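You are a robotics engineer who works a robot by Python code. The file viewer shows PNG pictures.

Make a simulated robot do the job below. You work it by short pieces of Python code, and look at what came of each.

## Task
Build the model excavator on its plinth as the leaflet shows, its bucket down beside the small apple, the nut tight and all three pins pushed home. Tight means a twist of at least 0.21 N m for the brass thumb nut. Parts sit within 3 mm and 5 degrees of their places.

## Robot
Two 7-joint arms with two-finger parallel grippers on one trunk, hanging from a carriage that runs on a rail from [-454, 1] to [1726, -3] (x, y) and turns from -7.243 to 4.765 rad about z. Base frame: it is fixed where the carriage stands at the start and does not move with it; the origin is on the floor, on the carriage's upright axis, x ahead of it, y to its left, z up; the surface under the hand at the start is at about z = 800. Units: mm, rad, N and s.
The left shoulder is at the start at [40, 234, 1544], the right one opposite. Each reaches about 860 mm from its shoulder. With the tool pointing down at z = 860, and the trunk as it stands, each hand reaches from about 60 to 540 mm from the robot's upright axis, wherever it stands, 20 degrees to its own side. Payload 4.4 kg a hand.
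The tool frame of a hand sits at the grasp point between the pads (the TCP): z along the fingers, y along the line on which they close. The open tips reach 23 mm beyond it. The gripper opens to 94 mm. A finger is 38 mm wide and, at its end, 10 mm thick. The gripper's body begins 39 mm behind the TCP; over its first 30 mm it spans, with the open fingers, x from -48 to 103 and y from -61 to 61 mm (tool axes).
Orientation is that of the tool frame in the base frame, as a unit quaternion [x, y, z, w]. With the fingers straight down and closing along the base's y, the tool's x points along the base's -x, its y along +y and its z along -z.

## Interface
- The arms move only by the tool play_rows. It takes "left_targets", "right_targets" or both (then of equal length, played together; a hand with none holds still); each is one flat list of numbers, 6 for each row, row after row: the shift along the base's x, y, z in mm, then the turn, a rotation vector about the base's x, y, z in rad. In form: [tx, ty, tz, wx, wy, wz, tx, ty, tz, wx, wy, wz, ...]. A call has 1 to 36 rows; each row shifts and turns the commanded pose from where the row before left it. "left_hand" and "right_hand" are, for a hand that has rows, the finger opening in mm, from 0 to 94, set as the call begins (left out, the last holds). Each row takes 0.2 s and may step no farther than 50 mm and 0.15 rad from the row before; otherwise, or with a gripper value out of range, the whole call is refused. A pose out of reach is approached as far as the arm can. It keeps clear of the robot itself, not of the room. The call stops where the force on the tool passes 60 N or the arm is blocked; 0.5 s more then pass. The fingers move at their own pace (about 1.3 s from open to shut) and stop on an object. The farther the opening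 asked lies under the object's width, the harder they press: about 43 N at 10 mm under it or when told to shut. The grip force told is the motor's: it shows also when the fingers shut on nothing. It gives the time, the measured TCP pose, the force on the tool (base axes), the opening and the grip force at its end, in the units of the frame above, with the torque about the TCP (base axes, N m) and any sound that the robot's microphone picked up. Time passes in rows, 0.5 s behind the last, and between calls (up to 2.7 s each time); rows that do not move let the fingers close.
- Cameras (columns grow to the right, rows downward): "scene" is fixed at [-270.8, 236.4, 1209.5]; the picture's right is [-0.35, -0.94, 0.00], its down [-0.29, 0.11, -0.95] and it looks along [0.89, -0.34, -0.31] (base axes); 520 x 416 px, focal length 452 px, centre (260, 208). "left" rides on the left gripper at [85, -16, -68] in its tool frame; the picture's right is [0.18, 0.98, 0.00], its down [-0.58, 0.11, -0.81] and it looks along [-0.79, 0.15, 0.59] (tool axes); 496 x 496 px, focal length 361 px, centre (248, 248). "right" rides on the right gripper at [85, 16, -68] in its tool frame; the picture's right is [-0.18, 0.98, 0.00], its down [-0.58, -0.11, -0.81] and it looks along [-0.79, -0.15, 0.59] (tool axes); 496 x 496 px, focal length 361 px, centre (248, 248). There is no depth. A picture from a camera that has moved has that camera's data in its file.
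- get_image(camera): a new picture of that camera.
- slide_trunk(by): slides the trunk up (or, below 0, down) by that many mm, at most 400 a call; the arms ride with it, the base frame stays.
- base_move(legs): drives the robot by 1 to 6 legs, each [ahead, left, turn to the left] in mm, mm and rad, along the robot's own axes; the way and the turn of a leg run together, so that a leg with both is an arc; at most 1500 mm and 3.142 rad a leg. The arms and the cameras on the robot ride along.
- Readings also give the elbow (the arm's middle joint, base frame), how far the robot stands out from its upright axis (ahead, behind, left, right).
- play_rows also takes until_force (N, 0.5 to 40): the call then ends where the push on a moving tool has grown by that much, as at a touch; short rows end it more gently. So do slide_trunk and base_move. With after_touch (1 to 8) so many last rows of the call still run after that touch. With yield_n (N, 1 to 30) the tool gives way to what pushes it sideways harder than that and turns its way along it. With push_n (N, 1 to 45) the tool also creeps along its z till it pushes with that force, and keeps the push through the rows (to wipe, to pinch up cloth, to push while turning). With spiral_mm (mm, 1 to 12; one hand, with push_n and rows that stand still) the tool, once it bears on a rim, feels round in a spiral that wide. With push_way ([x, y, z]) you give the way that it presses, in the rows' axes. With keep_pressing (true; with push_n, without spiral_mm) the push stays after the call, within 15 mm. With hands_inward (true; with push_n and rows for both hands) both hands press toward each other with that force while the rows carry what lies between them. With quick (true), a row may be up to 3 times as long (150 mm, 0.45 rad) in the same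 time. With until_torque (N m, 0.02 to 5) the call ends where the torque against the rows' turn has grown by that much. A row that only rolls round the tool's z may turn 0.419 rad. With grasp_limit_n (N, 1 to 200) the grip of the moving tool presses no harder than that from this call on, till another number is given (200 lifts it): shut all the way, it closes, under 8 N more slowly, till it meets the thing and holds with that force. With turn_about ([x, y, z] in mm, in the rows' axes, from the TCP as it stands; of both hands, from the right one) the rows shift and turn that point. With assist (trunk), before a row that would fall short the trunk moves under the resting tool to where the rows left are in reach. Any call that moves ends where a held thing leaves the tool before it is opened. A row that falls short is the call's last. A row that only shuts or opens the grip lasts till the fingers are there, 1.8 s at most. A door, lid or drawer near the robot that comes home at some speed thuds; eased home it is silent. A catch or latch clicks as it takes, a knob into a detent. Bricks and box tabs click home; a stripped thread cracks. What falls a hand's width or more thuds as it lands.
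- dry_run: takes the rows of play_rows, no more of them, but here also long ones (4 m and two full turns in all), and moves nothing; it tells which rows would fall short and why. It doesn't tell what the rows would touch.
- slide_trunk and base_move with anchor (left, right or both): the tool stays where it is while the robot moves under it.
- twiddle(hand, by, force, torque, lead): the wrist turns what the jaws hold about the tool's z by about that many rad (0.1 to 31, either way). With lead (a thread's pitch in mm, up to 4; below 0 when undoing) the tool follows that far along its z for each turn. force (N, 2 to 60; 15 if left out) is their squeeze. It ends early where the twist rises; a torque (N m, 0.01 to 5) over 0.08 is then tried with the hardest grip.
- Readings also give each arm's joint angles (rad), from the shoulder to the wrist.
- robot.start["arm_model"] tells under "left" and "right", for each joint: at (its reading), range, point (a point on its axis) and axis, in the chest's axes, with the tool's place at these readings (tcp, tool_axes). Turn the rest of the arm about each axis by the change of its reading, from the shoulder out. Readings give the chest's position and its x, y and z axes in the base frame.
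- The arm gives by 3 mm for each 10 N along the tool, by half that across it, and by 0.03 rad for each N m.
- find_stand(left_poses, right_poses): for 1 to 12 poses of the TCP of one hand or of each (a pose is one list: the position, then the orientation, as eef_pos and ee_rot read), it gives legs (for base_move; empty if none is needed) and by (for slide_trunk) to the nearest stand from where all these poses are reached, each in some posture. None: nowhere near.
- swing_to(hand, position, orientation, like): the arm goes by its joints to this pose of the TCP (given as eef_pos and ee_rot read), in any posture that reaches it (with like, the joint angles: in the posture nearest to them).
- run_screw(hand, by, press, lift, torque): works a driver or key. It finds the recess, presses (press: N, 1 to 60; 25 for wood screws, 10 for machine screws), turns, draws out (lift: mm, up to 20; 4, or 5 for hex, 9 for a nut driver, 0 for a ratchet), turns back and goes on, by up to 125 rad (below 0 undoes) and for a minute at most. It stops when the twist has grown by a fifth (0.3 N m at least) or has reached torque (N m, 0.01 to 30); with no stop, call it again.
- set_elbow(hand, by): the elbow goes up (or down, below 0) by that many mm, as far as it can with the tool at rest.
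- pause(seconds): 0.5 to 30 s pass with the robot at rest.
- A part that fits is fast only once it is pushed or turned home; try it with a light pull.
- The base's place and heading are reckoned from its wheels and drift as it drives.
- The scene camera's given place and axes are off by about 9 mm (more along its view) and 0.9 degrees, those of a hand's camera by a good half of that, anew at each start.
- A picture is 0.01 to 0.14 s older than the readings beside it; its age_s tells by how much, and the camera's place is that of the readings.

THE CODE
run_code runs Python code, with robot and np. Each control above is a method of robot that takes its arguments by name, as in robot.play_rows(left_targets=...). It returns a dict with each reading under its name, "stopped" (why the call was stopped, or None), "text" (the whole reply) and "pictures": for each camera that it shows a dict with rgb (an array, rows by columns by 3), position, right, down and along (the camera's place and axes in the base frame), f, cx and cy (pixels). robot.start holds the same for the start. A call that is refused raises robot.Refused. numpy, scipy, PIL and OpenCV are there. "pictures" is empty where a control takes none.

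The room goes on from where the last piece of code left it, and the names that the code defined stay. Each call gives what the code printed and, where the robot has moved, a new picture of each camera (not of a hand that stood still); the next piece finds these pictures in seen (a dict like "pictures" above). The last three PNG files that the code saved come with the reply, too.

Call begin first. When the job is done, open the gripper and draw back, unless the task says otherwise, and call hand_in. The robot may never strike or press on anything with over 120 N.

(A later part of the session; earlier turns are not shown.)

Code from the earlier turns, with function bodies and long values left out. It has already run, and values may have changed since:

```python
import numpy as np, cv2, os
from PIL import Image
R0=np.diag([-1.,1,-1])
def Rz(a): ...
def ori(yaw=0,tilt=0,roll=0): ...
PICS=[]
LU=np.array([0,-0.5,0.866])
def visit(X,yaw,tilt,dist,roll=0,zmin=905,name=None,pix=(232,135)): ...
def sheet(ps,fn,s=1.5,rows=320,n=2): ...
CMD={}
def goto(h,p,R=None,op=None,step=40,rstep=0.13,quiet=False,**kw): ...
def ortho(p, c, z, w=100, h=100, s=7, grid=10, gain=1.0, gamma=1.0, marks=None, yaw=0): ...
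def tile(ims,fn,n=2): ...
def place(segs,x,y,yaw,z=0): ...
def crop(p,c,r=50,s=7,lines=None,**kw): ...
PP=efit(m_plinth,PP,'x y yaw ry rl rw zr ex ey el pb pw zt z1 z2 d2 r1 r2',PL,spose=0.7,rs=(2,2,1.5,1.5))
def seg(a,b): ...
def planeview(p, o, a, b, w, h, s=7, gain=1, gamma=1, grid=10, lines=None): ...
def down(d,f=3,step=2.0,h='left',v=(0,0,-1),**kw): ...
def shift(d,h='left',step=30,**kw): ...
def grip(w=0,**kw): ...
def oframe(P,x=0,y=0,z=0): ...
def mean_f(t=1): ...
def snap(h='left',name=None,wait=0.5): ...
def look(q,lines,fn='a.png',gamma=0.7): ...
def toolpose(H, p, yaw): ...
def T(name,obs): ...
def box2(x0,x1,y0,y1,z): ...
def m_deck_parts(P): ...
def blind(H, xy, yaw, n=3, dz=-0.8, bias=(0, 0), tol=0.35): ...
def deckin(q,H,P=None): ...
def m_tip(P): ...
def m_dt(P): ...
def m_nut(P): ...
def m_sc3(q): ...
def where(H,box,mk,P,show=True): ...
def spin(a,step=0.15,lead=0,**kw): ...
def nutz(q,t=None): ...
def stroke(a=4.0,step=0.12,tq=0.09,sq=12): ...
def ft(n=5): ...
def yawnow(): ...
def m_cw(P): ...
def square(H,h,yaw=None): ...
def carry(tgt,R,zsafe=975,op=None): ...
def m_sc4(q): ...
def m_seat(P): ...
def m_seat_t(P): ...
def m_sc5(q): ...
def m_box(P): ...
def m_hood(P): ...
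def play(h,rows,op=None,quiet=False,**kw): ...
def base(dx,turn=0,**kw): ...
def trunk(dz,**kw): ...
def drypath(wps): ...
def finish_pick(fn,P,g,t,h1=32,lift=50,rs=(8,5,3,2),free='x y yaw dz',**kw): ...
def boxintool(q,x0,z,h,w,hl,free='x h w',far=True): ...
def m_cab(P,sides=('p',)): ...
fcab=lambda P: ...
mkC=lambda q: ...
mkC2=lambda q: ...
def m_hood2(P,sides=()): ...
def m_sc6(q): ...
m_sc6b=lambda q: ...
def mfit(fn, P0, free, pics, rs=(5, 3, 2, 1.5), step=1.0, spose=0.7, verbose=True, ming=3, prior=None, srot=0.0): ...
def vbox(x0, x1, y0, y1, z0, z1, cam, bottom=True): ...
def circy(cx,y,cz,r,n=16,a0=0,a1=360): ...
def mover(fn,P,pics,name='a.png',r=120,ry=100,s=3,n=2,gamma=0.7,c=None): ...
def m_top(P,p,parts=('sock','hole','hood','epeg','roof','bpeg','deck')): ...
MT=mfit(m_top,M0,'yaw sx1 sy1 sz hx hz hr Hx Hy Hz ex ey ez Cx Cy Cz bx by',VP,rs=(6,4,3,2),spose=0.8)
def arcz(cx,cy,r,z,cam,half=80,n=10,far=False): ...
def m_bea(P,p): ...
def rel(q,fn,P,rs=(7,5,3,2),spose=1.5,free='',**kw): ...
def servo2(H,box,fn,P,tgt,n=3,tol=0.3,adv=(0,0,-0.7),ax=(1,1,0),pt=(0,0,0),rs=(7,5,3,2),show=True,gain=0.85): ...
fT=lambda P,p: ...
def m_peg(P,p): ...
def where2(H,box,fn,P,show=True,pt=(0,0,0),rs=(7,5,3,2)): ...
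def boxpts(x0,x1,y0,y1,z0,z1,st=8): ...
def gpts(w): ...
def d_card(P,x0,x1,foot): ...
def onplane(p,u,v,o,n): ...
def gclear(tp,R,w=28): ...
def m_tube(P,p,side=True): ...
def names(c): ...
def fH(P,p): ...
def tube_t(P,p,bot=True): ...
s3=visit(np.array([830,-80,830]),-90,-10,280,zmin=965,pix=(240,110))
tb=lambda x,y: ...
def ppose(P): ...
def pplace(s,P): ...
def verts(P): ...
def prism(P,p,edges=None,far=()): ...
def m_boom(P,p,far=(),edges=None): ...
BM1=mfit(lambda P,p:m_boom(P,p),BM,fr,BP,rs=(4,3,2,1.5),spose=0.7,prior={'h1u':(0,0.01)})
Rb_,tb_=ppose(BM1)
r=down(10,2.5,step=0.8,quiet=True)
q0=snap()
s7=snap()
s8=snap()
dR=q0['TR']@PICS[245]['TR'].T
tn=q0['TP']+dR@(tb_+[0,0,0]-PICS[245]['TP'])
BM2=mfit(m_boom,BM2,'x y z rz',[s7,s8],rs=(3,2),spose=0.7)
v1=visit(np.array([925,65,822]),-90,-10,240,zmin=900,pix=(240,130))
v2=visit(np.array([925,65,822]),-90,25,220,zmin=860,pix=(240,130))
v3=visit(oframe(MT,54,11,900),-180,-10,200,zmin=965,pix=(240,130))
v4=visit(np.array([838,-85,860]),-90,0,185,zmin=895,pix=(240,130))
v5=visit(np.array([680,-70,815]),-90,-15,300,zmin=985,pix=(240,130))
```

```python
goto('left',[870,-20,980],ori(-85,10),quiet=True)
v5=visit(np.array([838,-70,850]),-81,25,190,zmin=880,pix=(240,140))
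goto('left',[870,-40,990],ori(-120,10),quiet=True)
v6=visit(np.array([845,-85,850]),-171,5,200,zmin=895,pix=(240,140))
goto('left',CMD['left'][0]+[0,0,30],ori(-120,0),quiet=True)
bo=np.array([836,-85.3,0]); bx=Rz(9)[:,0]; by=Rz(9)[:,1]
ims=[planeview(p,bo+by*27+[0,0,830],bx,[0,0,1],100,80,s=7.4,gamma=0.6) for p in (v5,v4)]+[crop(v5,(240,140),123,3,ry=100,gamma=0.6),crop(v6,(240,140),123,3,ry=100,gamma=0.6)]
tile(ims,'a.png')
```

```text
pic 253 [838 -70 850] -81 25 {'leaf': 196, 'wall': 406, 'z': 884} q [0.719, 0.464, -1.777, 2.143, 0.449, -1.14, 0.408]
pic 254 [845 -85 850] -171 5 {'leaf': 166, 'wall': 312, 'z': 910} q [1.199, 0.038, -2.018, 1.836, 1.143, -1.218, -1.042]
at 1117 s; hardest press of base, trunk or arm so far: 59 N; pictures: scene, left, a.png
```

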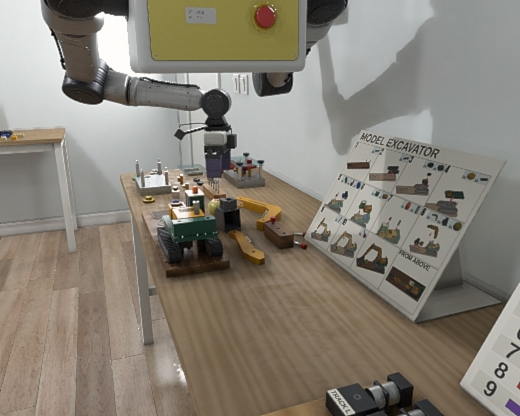

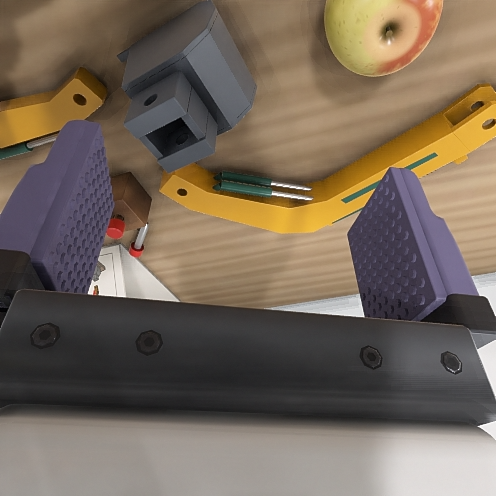

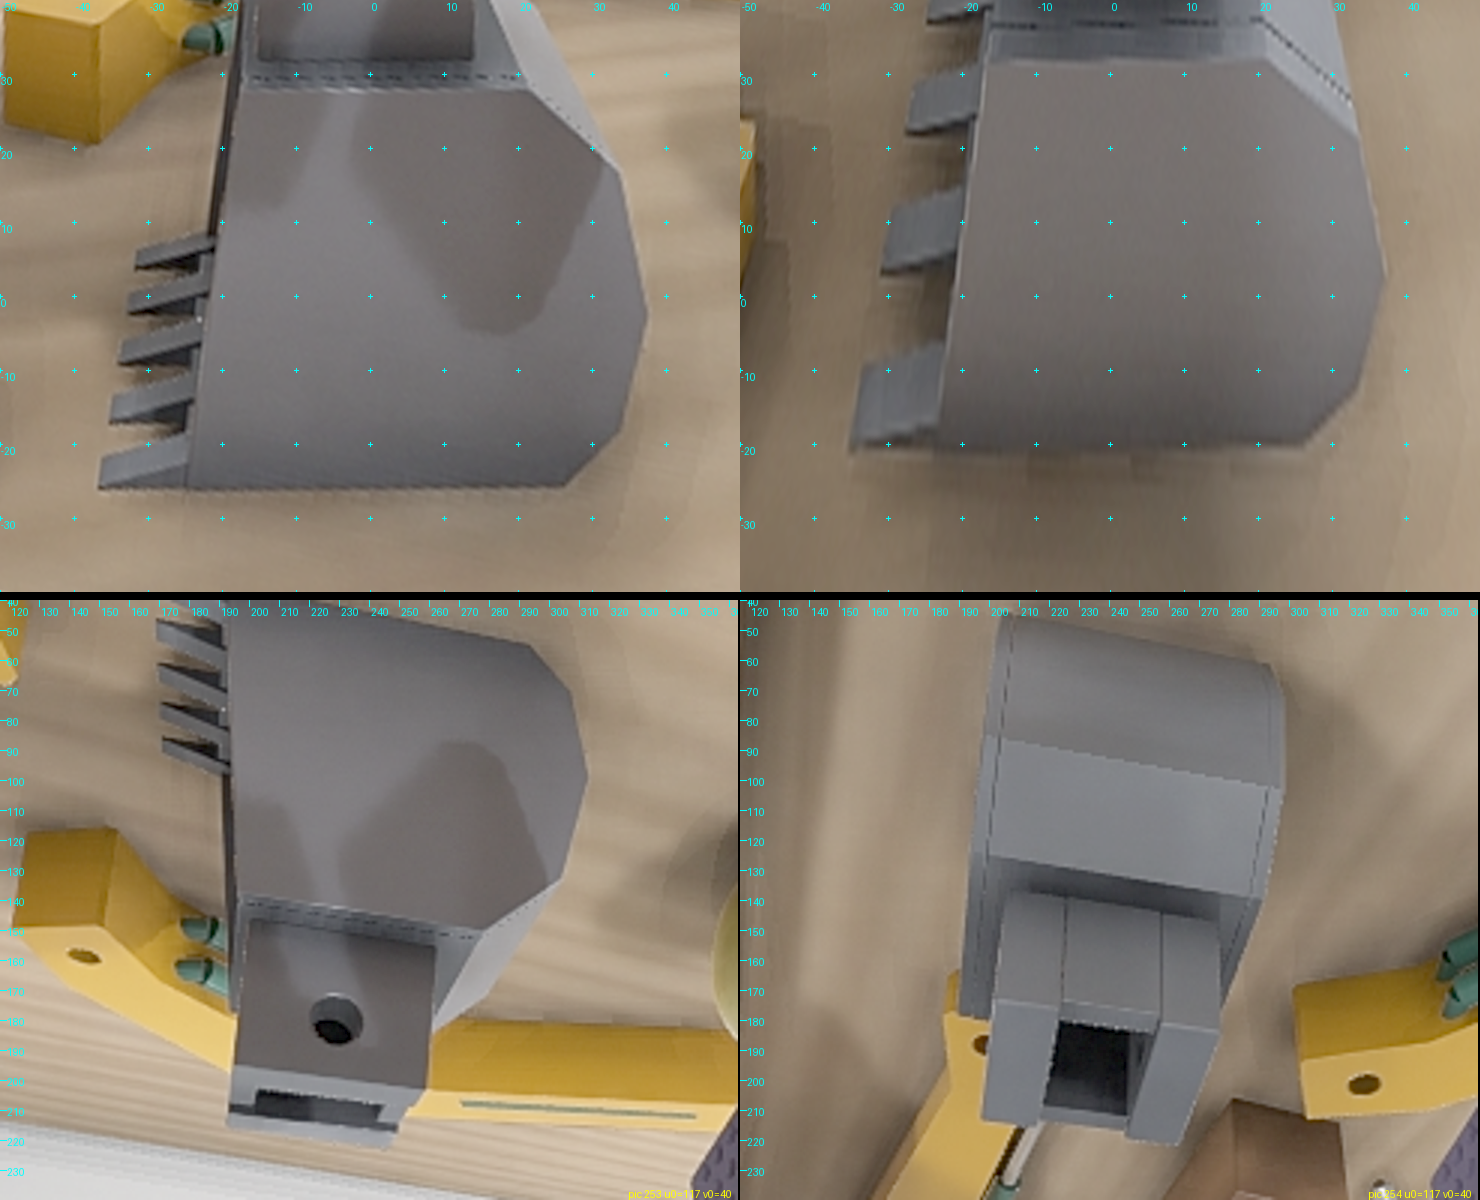

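```python
KV=[(-25,0),(26,0),(33,7.5),(37,23),(33.5,42),(21,54),(-17.5,54)]
BK=dict(n=7,x=836,y=-85.3,z=800.5,rz=9,R0=np.eye(3),hw=22.5,sx=15.2,sy=17.4,sz=81.3,iy=7.6,ix=10.5,hz=69,hx=0,hr=4.2)
for i,(u,v) in enumerate(KV): BK['u%d'%i]=u; BK['v%d'%i]=v
def m_buck(P,p,parts=('side','top','face','back')):
    R,t=ppose(BKREF); cam=R.T@(p['position']-t); V=verts(P); s=[]; hw=P['hw']; sx,sy,sz=P['sx'],P['sy'],P['sz']; zt=V[5,1]
    if 'side' in parts and cam[1]>45:
        for i in range(7): a,b=V[i],V[(i+1)%7]; s+=seg((a[0],hw,a[1]),(b[0],hw,b[1]))
    if 'back' in parts and cam[0]>60:
        for i in (3,4,5):
            a,b=V[i],V[(i+1)%7]
            for y in((hw,-hw) if cam[1]<45 else (-hw,)): s+=seg((a[0],y,a[1]),(b[0],y,b[1]))
        for i in (4,5): s+=seg((V[i,0],-hw,V[i,1]),(V[i,0],hw,V[i,1]))
    if 'top' in parts: s+=list(box2(-sx,sx,-sy,sy,sz))+seg((-P['ix'],P['iy'],sz),(P['ix'],P['iy'],sz))+seg((-sx,-P['iy'],sz),(sx,-P['iy'],sz))
    if 'face' in parts and cam[1]>45: s+=circy(P['hx'],sy,P['hz'],P['hr'])+seg((-sx,sy,zt),(-sx,sy,sz))+seg((sx,sy,zt),(sx,sy,sz))+seg((-sx,sy,zt),(sx,sy,zt))
    return pplace(s,P)
BKREF=dict(BK)
KP=[s3,v4,v5,v6]
BK1=mfit(m_buck,BK,'x y rz hw sx sy sz iy hz hx hr u0 u1 '+' '.join('u%d v%d'%(i,i) for i in range(2,7)),KP,rs=(6,4,3,2,1.5),spose=0.7,ming=2)
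mover(m_buck,BK1,KP,r=100,ry=90,s=2.7,gamma=0.6)
FE=dict(x=PP['x'],y=PP['y'],yaw=0.2,z=821,gx0=236.3,gx1=317.3,gy=12.2,gw=27.5,cx=202.6,cy=12.2,ro=28.6,ri=26,rh=2.2,xe=326,pw=66.6,rx0=250.5,rx1=306,ry=31.0,rbh=2.8)
def m_far(P,p,parts=('patch','ring','edge','rib')):
    s=[]; z=P['z']
    if 'patch' in parts: s+=seg((P['gx0'],P['gy']-P['gw'],z),(P['gx0'],P['gy']+P['gw'],z))+seg((P['gx1'],P['gy']-P['gw'],z),(P['gx1'],P['gy']+P['gw'],z))+seg((P['gx0'],P['gy']-P['gw'],z),(P['gx1'],P['gy']-P['gw'],z))+seg((P['gx0'],P['gy']+P['gw'],z),(P['rx0']-1,P['gy']+P['gw'],z))+seg((P['rx1']+3,P['gy']+P['gw'],z),(P['gx1'],P['gy']+P['gw'],z))
    cam=Rz(-FE['yaw'])@(p['position']-[FE['x'],FE['y'],0])
    if 'ring' in parts: s+=arcz(P['cx'],P['cy'],P['ro'],z,cam,75,14)+arcz(P['cx'],P['cy'],P['ro'],z+P['rh'],cam,75,14,far=True)+arcz(P['cx'],P['cy'],P['ri'],z+P['rh'],cam,75,14)+arcz(P['cx'],P['cy'],P['ri'],z,cam,75,14,far=True)
    if 'edge' in parts: s+=seg((P['xe'],-P['pw'],z),(P['xe'],P['pw'],z))+seg((150,P['pw'],z),(P['xe'],P['pw'],z))+seg((230,-P['pw'],z),(P['xe'],-P['pw'],z))
    if 'rib' in parts: s+=seg((P['rx0'],P['gy']+P['ry']+1.7,z),(P['rx1'],P['gy']+P['ry']+1.7,z))+seg((P['rx0'],P['gy']-P['ry']+1.7,z),(P['rx1'],P['gy']-P['ry']+1.7,z))
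    return place(s,P['x'],P['y'],P['yaw'],0)
FE1=mfit(m_far,FE,'yaw z gx0 gx1 gy gw cx cy ro ri rh xe pw ry',[v1,v2],rs=(4,3,2),spose=0.7)
mover(m_far,FE1,[v1,v2],'b.png',r=160,ry=120,s=2.3)
```

```text
x=836.50(0.35) y=-86.22(0.39) rz=8.49(0.04) hw=24.60(0.05) sx=15.63(0.03) sy=18.03(0.04) sz=81.23(0.14) iy=7.91(0.02) hz=71.37(0.13) hx=0.13(0.04) hr=4.19(0.03) u0=-25.73(0.07) u1=26.76(0.20) u2=34.73(0.14) v2=7.85(0.27) u3=38.65(0.08) v3=24.02(0.26) u4=34.37(0.08) v4=44.32(0.15) u5=21.04(0.09) v5=55.64(0.10) u6=-18.15(0.06) v6=55.33(0.11) | n [499, 502, 485, 388] rms 0.25 off [[-0.0, 0.4, 0.0], [-0.2, -0.2, -0.6], [-0.3, -0.1, 0.3], [0.6, -0.2, -0.1]]
yaw=0.09(0.02) z=818.97(0.69) gx0=236.62(0.47) gx1=318.57(0.55) gy=10.59(0.05) gw=28.59(0.10) cx=202.44(0.47) cy=10.52(0.05) ro=29.12(0.09) ri=26.21(0.08) rh=-0.57(0.06) xe=327.69(0.56) pw=67.35(0.20) ry=31.29(0.09) | n [947, 969] rms 0.33 off [[-0.0, 0.0, -0.9], [-0.0, 0.3, 0.9]]
at 1117 s; hardest press of base, trunk or arm so far: 59 N; pictures: a.png, b.png
```

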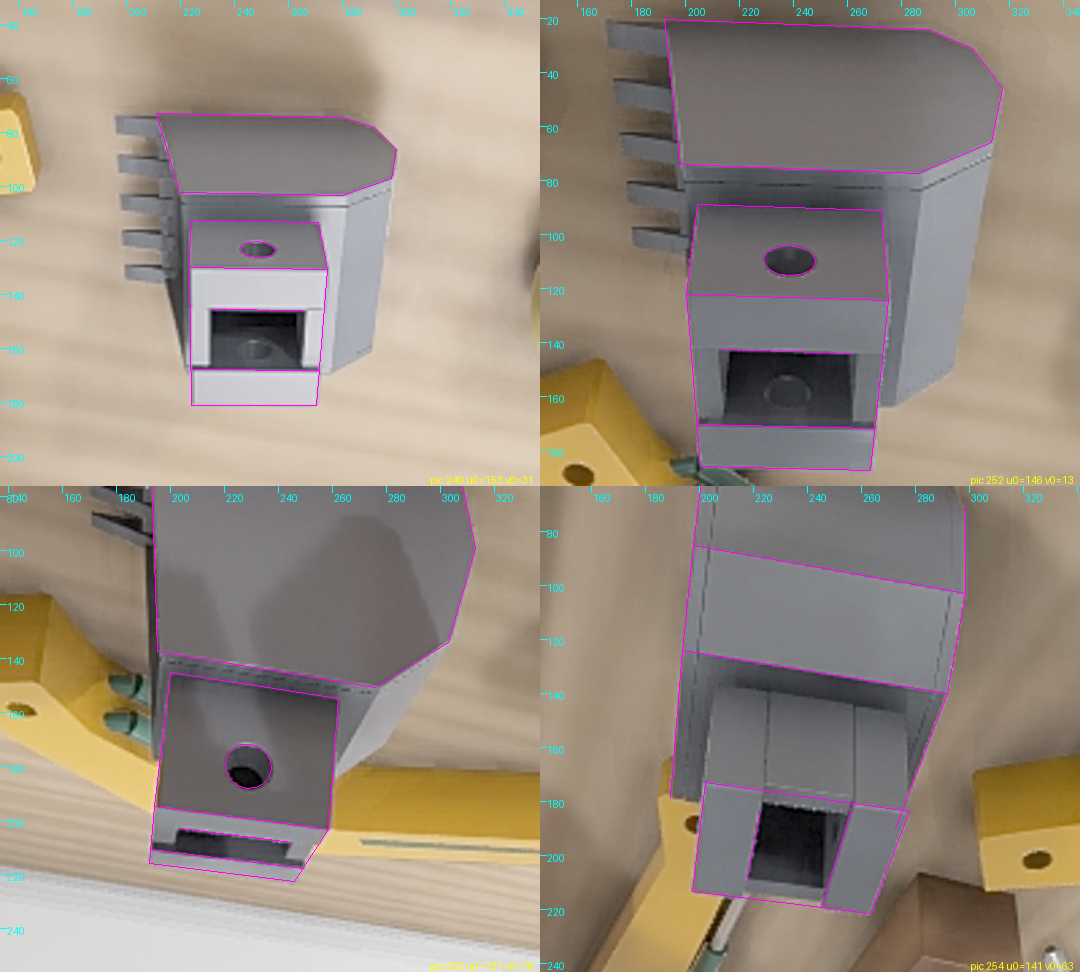

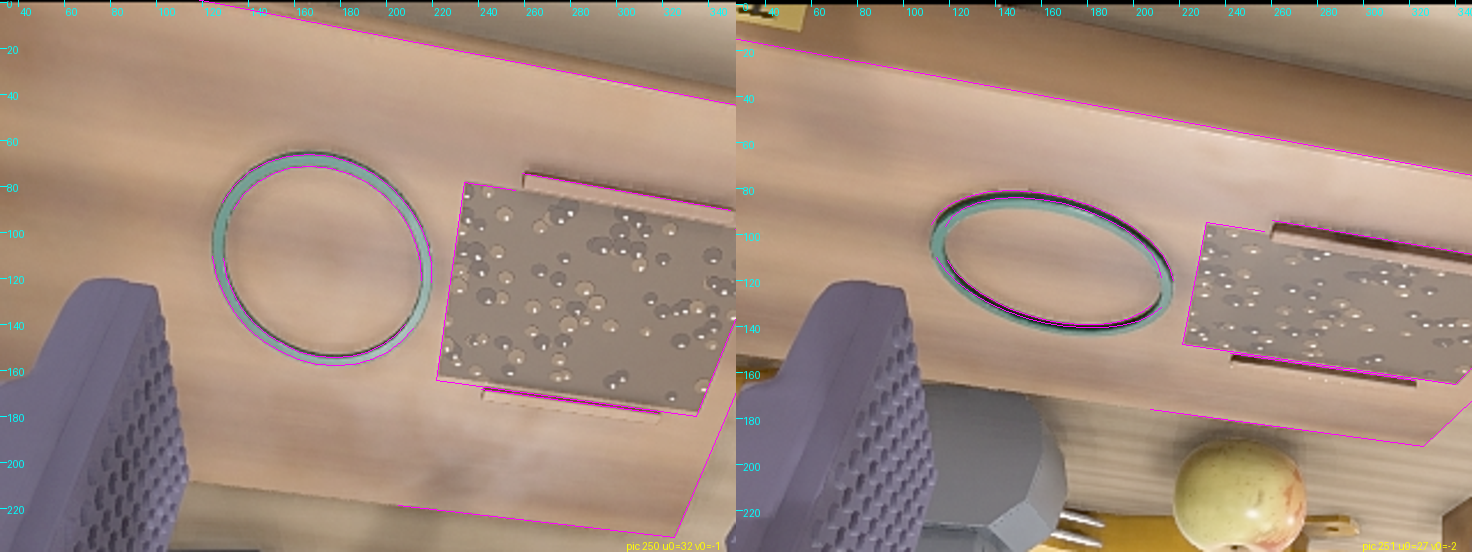

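```python
def m_far(P,p,parts=('patch','ring','edge','rib')):
    s=[]; z=P['z']; gy,gw=P['gy'],P['gw']
    if 'patch' in parts: s+=seg((P['gx0'],gy-gw,z),(P['gx0'],gy+gw,z))+seg((P['gx1'],gy-gw,z),(P['gx1'],gy+gw,z))+seg((P['gx0'],gy-gw,z),(P['gx1'],gy-gw,z))+seg((P['gx0'],gy+gw,z),(P['rx0']-1,gy+gw,z))+seg((P['rx1']+3,gy+gw,z),(P['gx1'],gy+gw,z))
    cam=Rz(-FE['yaw'])@(p['position']-[FE['x'],FE['y'],0])
    if 'ring' in parts: s+=arcz(P['cx'],P['cy'],P['ro'],z+P['rh'],cam,90,16,far=True)+arcz(P['cx'],P['cy'],P['ri'],z+P['rh'],cam,90,16)
    if 'edge' in parts: s+=seg((P['xe'],-P['pw'],z),(P['xe'],P['pw'],z))+seg((150,P['pw'],z),(P['xe'],P['pw'],z))+seg((230,-P['pw'],z),(P['xe'],-P['pw'],z))
    if 'rib' in parts:
        for sg in(1,-1):
            y=gy+sg*P['ry']; zt=z+P['rbh']
            s+=seg((P['rx0'],y-1.5,zt),(P['rx0'],y+1.5,zt))+seg((P['rx1'],y-1.5,zt),(P['rx1'],y+1.5,zt))
    return place(s,P['x'],P['y'],P['yaw'],0)
FE1=mfit(m_far,dict(FE,y=55.3,gy=11.7,cy=11.7),'y yaw gx0 gx1 gy gw cx cy ro ri xe pw rx0 rx1',[v1,v2],rs=(3,2,1.5),spose=0.7,step=0.7)
mover(m_far,FE1,[v1,v2],'b.png',r=160,ry=120,s=2.3)
p=PICS[189]
o_=np.array([305,-262.,846]); 
Image.fromarray(planeview(p,o_,[-1,0,0],LU,110,50,s=13,grid=1000)).save('a.png')
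```

```text
y=55.98(0.66) yaw=0.09(0.01) gx0=236.58(0.47) gx1=317.73(0.54) gy=10.79(0.04) gw=28.34(0.08) cx=202.87(0.47) cy=11.32(0.06) ro=28.33(0.09) ri=26.15(0.08) xe=326.75(0.55) pw=66.48(0.18) rx0=250.84(0.48) rx1=305.43(0.53) | n [1047, 997] rms 0.21 off [[-0.2, 0.1, -0.4], [-0.0, -0.1, -0.2]]
at 1117 s; hardest press of base, trunk or arm so far: 59 N; pictures: b.png, a.png
```

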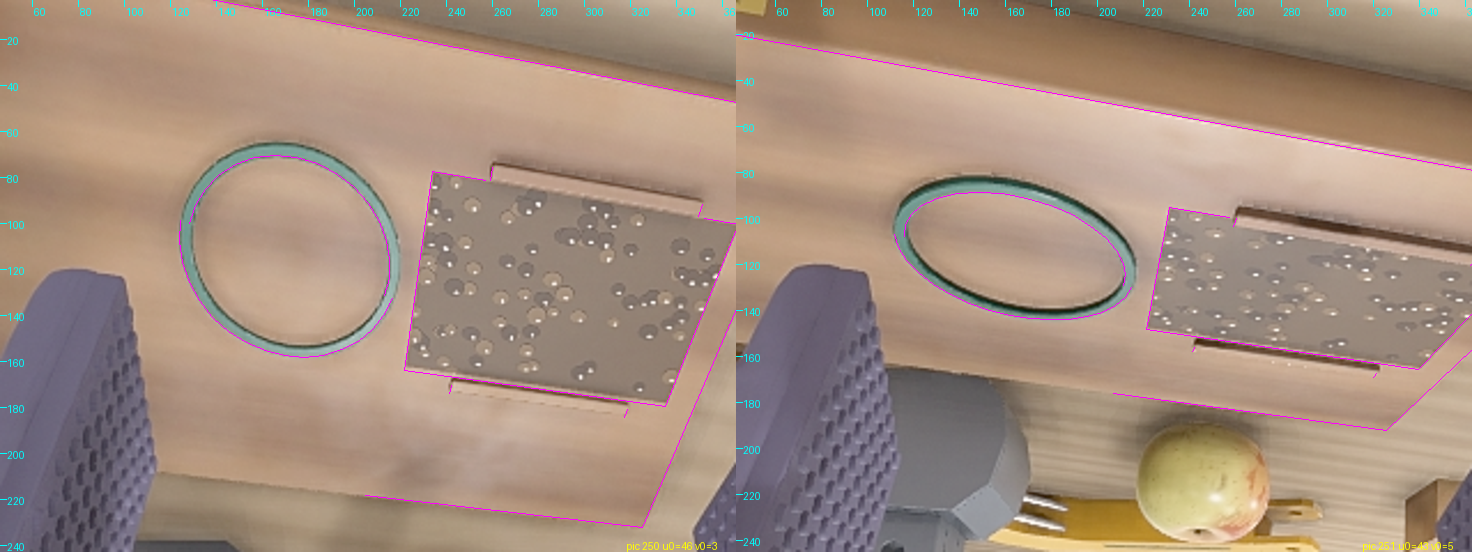

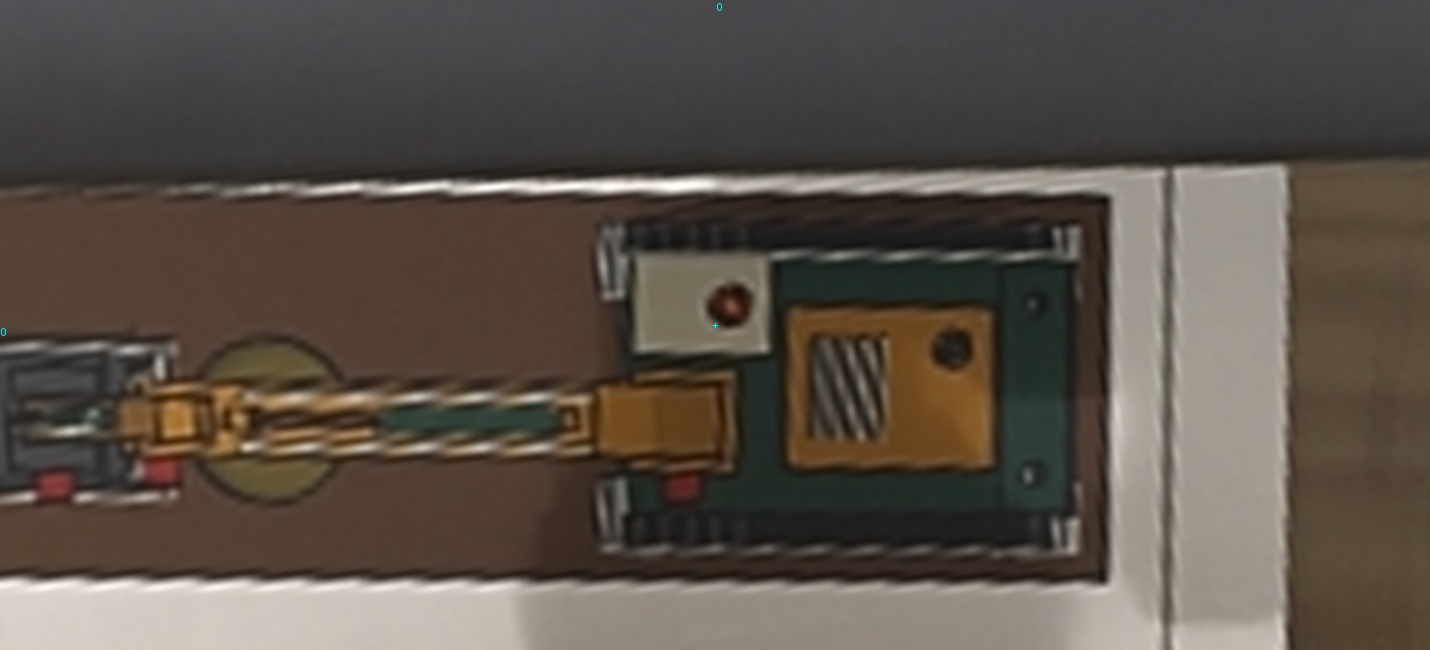

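```python
def topview(p):
    o_=np.array([322,-263.,846]); s=13
    I=planeview(p,o_,[-1,0,0],LU,112,56,s=s,grid=1000).astype(float)
    return I
outs=[]
for i in (189,222,223):
    I=topview(PICS[i]); outs.append(I.astype(np.uint8))
tile([o[120:680] for o in outs[:2]],'a.png',1); Image.fromarray(outs[2]).save('b.png')
```

```text
at 1117 s; hardest press of base, trunk or arm so far: 59 N; pictures: a.png, b.png
```

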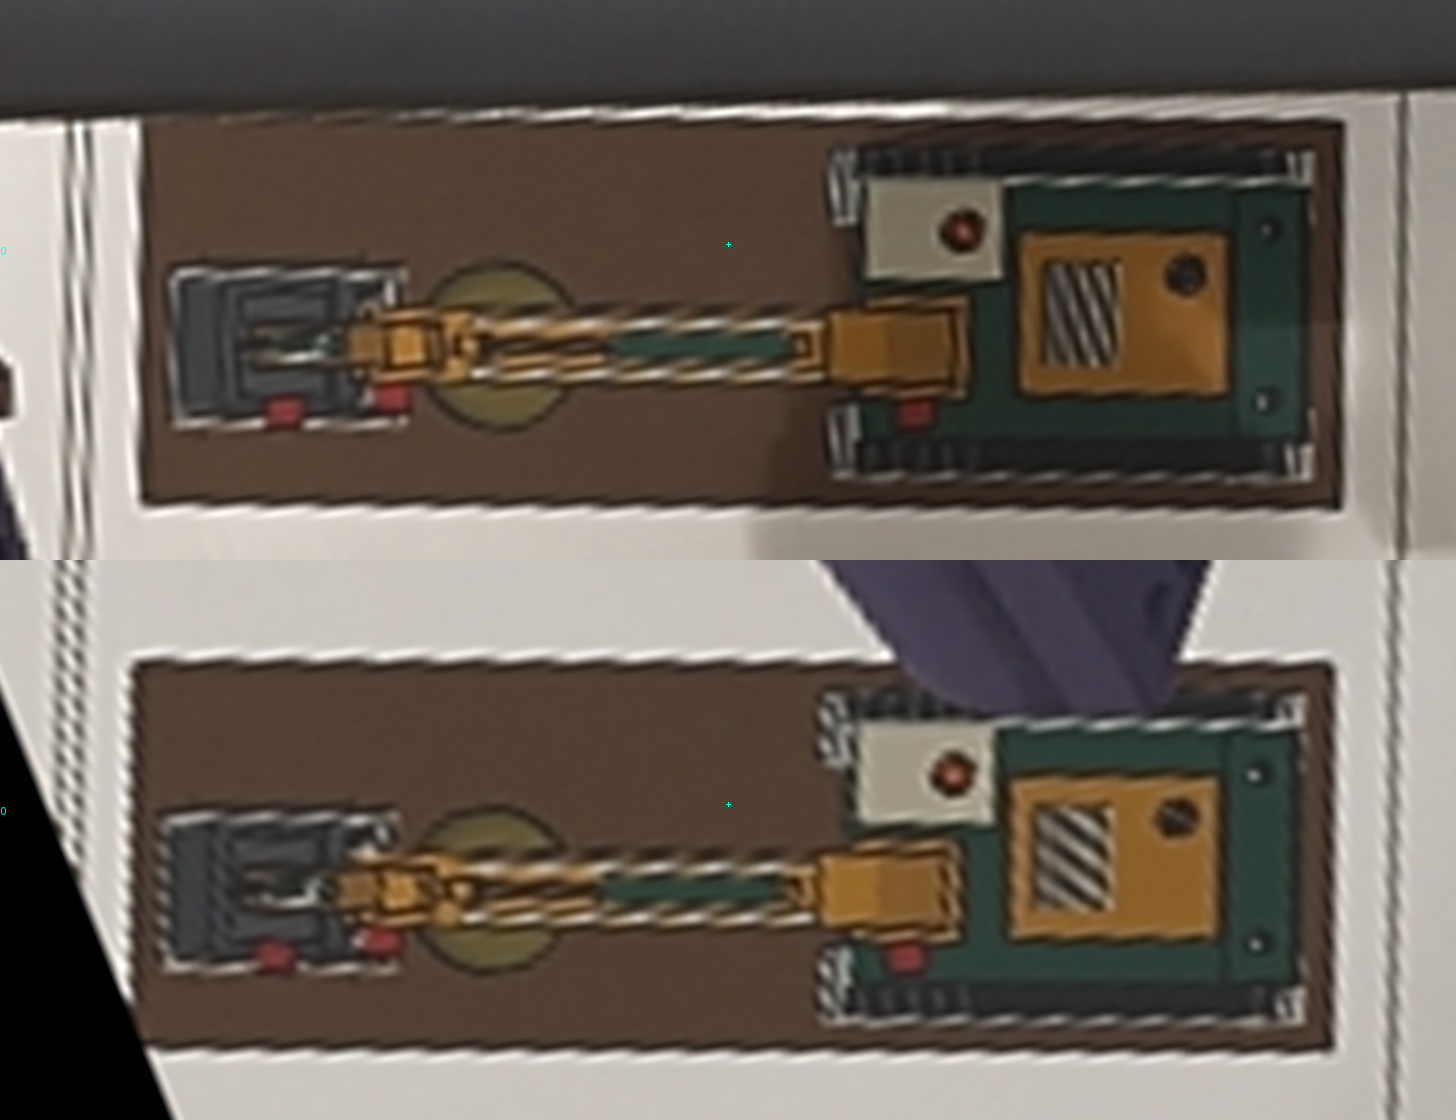

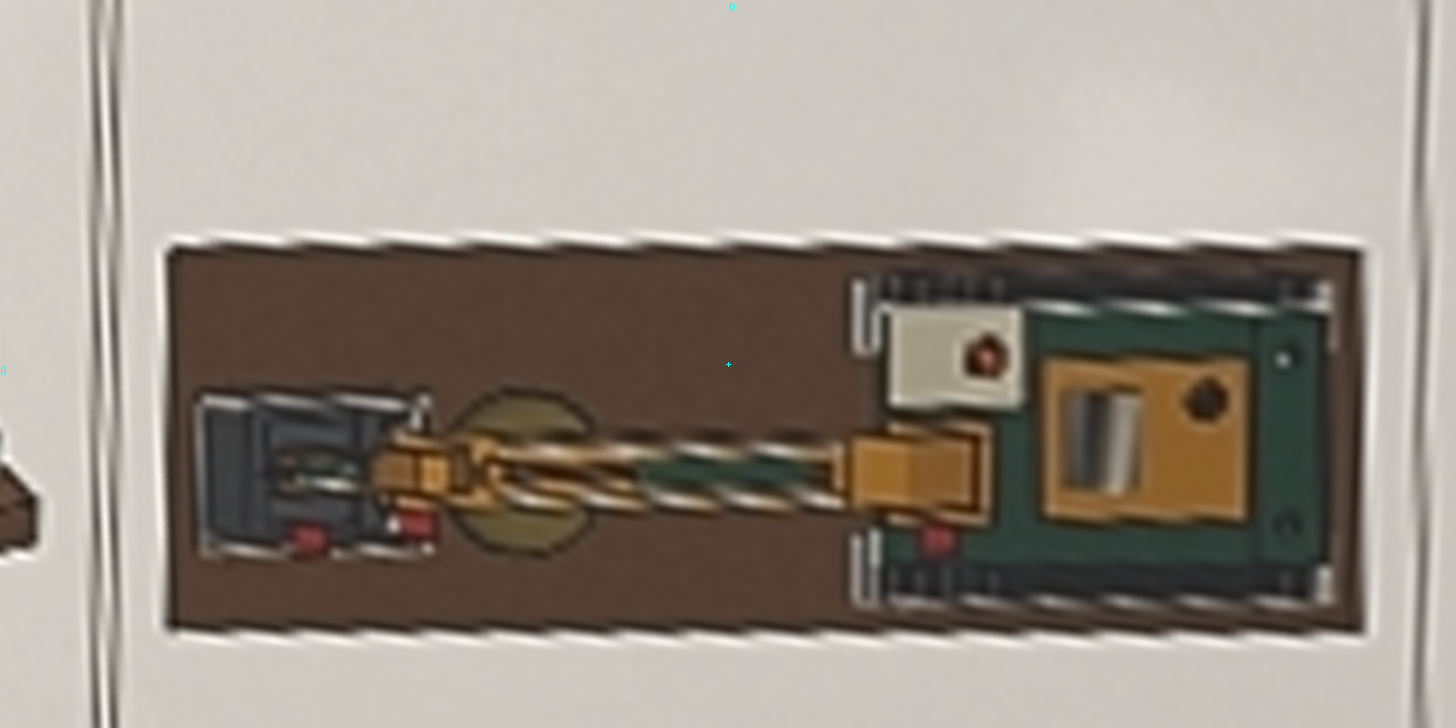

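```python
def pick3(fn,P,g,R,op,h1=35,zsafe=None,lift=45,**kw):
    c=CMD['left'][0]
    if zsafe: goto('left',[c[0],c[1],max(c[2],zsafe)],quiet=True); goto('left',[g[0],g[1],zsafe],R,op=op,quiet=True)
    goto('left',g+[0,0,h1],R,op=op,step=15,quiet=True)
    q=snap(); t,Q=rel(q,fn,P); print('hover err',(g-t).round(2)); look(q,fn(Q,q)+Q['_off'][0]); return q,t
def grab3(fn,P,g,t,h1=35,lift=45,**kw):
    e=(g-t)*[1,1,0]; assert np.linalg.norm(e)<6
    shift(e,quiet=True); r=shift([0,0,-(h1-5)],step=5,until_force=3.5,quiet=True); assert not r['stopped']
    q=snap(); t,Q=rel(q,fn,P); e=g-t; e[2]=g[2]-(q['TP'][2]+t[2])/2; print('low err',e.round(2),(g-t)[2].round(2)); assert np.linalg.norm(e[:2])<4
    r=shift(e,step=1.5,until_force=3.5,quiet=True); assert not r['stopped']
    grip(0,**kw); q1=snap(); shift([0,0,lift],step=12,quiet=True); mean_f(); return q1,snap()
def inhand(fn,P,q1,q,free='x y z rx ry rz',rs=(6,4,3,2),prior=None,mask=None):
    R,t=ppose(P); dR=q['TR']@q1['TR'].T; t2=q['TP']+dR@(t-q1['TP'])
    Q=dict(P,R0=dR@R,x=t2[0],y=t2[1],z=t2[2],rx=0,ry=0,rz=0)
    if mask is not None: q=dict(q,mask=mask)
    Q=mfit(fn,Q,free,[q],rs=rs,spose=0,prior=prior); R,t=ppose(Q)
    H=(q['TR'].T@(t-q['TP']),q['TR'].T@R); print('in tool',H[0].round(2),H[1].round(4).tolist()); look(q,fn(Q,q)); return H,Q
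BKREF=dict(BK1); fK=lambda P,p:m_buck(P,p,('side','top','face'))
Rk=ori(BK1['rz']-90); gk=np.array([BK1['x'],BK1['y'],883.])
q,t=pick3(fK,BK1,gk,Rk,50,h1=38,zsafe=960)
```

```text
hover err [  0.09  -0.71 -38.25]
at 1121 s; hardest press of base, trunk or arm so far: 59 N; pictures: scene, left, a.png
```

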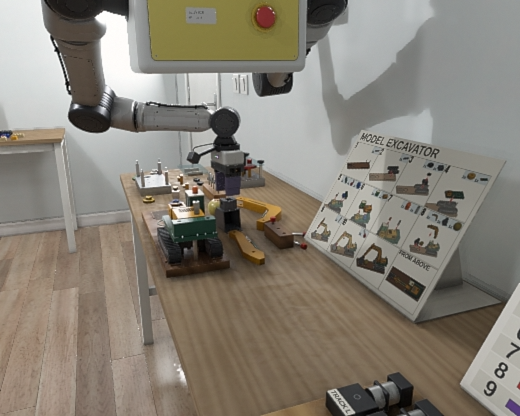

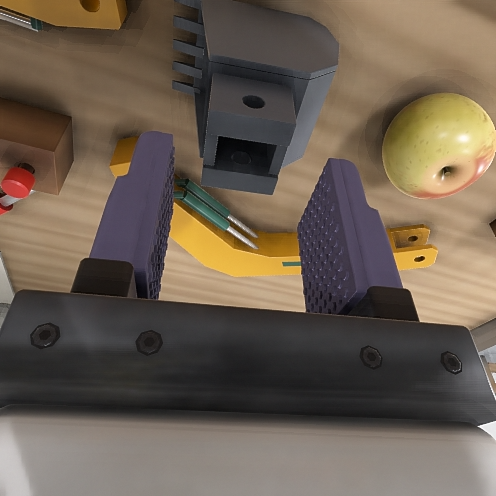

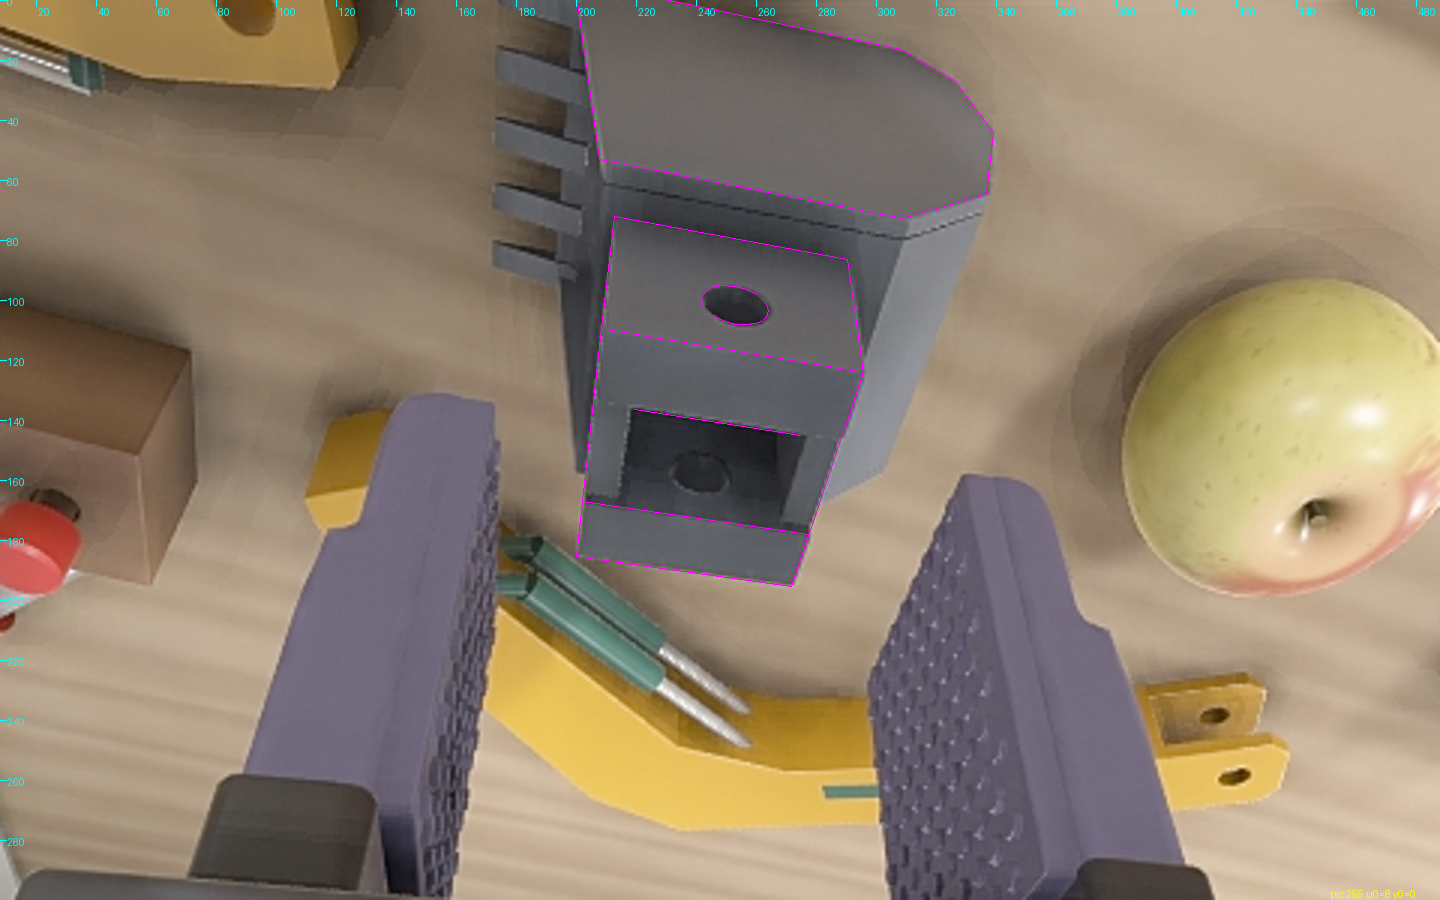

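```python
q1,q=grab3(fK,BK1,gk,t,h1=38,lift=60,grasp_limit_n=25)
HK,QK=inhand(fK,BK1,q1,q,free='x y z rz')
```

```text
low err [-0.12 -1.72 -5.45] -5.76
left p [835.  -86.8 883.6] yaw -81.2 z [-0.005  0.004 -1.   ] F [0.0, -0.6, 0.3] T [-0.01, 0.01, -0.06] w 31.7 gf 24.9 | stop: None 
meanF [-0.12, 0.19, -0.89] T [0.01, 0.01, -0.02] w 31.7 gf 24.5
x=836.06(0.03) y=-87.70(0.03) z=860.16(0.04) rz=0.34(0.05) | n [367] rms 0.25 off [[-0.0, 0.0, -0.0]]
in tool [-0.36  0.14 82.38] [[0.0006, 1.0, 0.0046], [1.0, -0.0006, -0.0032], [-0.0032, 0.0046, -1.0]]
at 1129 s; hardest press of base, trunk or arm so far: 59 N; pictures: scene, left, a.png
```

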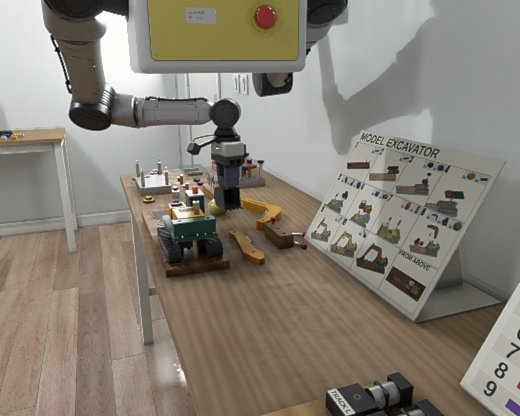

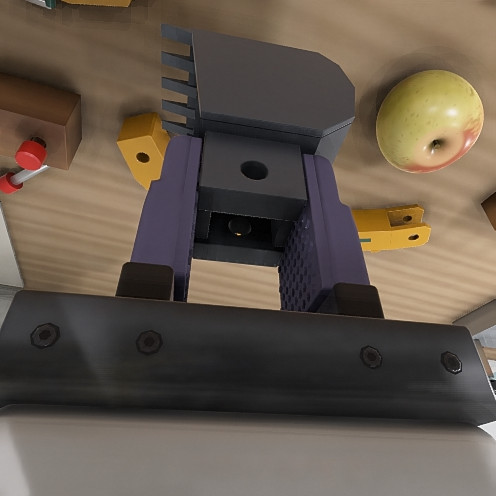

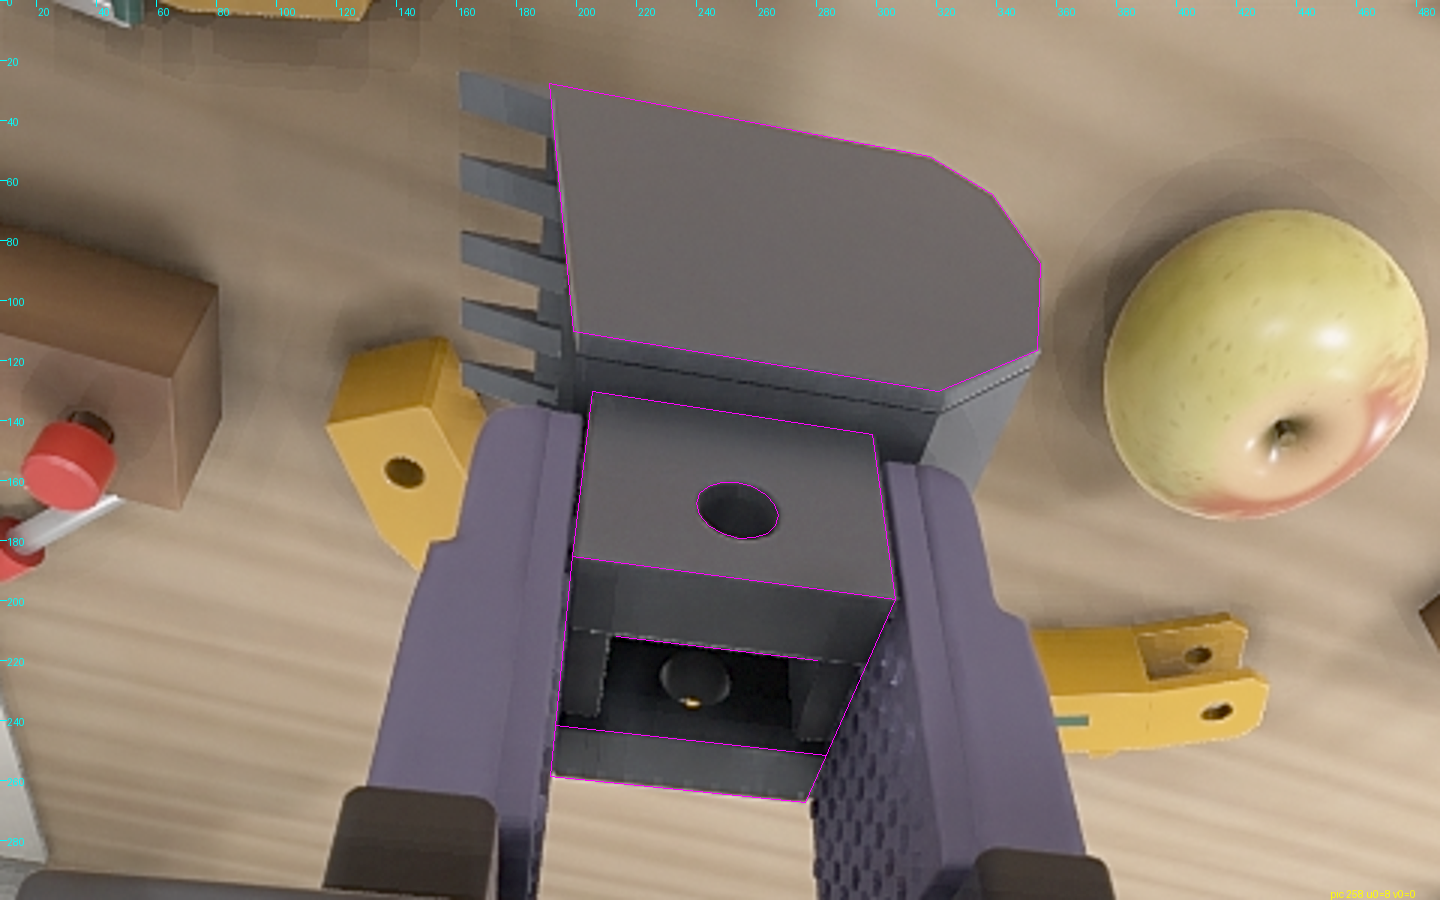

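```python
HK2=(np.array([-0.3,0.1,82.4]),R0.T@Rz(90))
kp=oframe(FE1,277.5,11.2,826)
tp,Rt=toolpose(HK2,kp,FE1['yaw'])
goto('left',np.r_[tp[:2],945],Rt,step=25,quiet=True)
goto('left',tp+[0,0,6],step=12,quiet=True); goto('left',tp,step=3,quiet=True)
bxK=((-38,39),(-25,25),(0,82))
q,o=servo2(HK2,bxK,m_far,FE1,kp,n=2,adv=(0,0,-0.5))
```

```text
servo 0 obj [957.2   68.45 829.82] err [ 0.81 -0.85 -0.  ] off [ 1.3  0.8 -3.8] F [0.1, -0.32, -0.44]
servo 1 obj [957.44  67.91 828.95] err [ 0.57 -0.32 -0.  ] off [ 1.5  0.5 -3.3] F [0.06, -0.6, -0.13]
servo 2 obj [957.36  68.13 828.97] err [ 0.65 -0.54 -0.  ] off [ 1.4  0.4 -3.4] F [0.15, -0.45, -0.06]
at 1136 s; hardest press of base, trunk or arm so far: 59 N; pictures: scene, left, a.png
```

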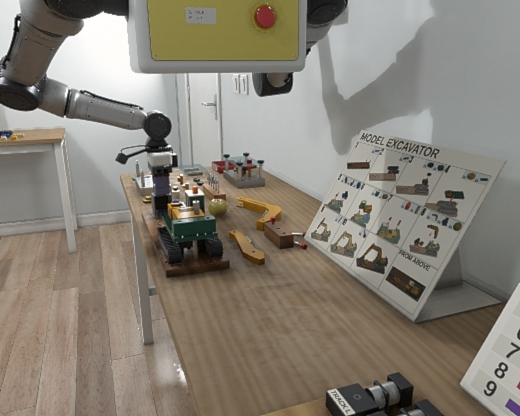

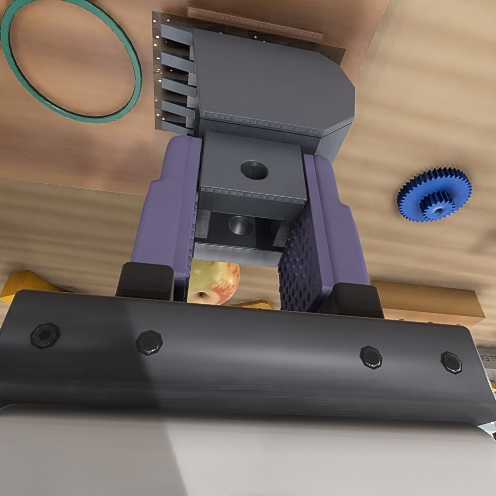

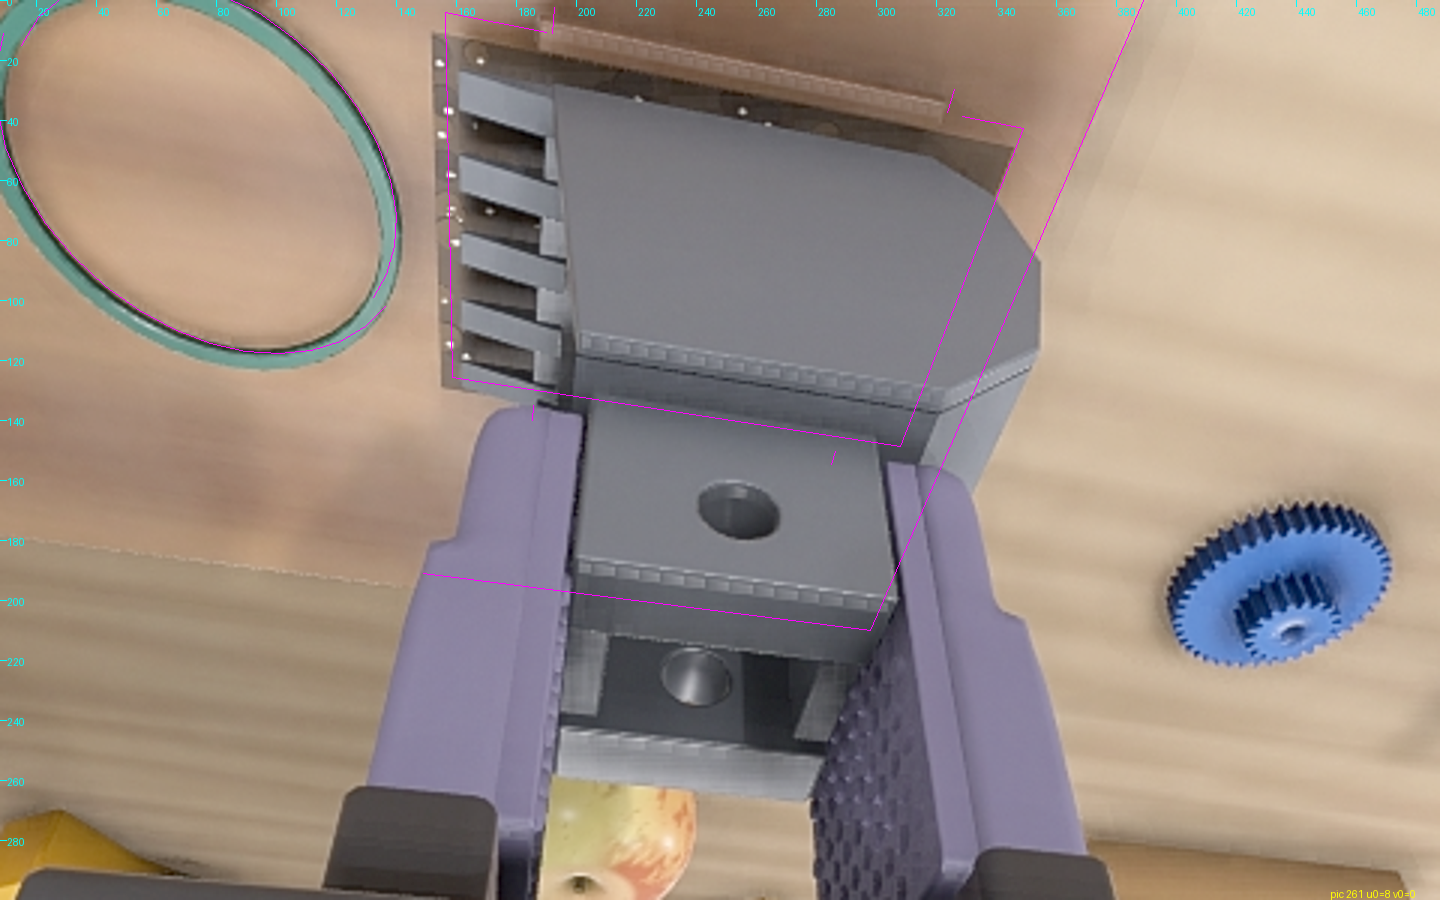

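```python
def fF(P,p):
    z=P['z']; gy,gw=P['gy'],P['gw']
    s=seg((P['gx0'],gy-gw,z),(P['gx0'],gy+gw,z))+seg((P['gx1'],gy+gw-8,z),(P['gx1'],gy+gw,z))+seg((P['gx0'],gy+gw,z),(P['rx0']-1,gy+gw,z))+seg((P['rx1']+3,gy+gw,z),(P['gx1'],gy+gw,z))
    s+=seg((P['xe'],20,z),(P['xe'],P['pw'],z))+seg((150,-P['pw'],z),(235,-P['pw'],z))
    return place(s,P['x'],P['y'],P['yaw'],0)
q,o=servo2(HK2,None,fF,FE1,kp,n=2,adv=(0,0,-0.5),rs=(5,3,2))
```

```text
servo 0 obj [958.86  69.32 825.46] err [-0.85 -1.72  0.  ] off [ 0.  -0.8  0.2] F [0.4, 0.06, -0.56]
servo 1 obj [958.09  67.37 824.11] err [-0.08  0.23  0.  ] off [-0.4 -0.5 -0.4] F [-0.38, 0.33, -0.71]
at 1137 s; hardest press of base, trunk or arm so far: 59 N; pictures: scene, a.png
```

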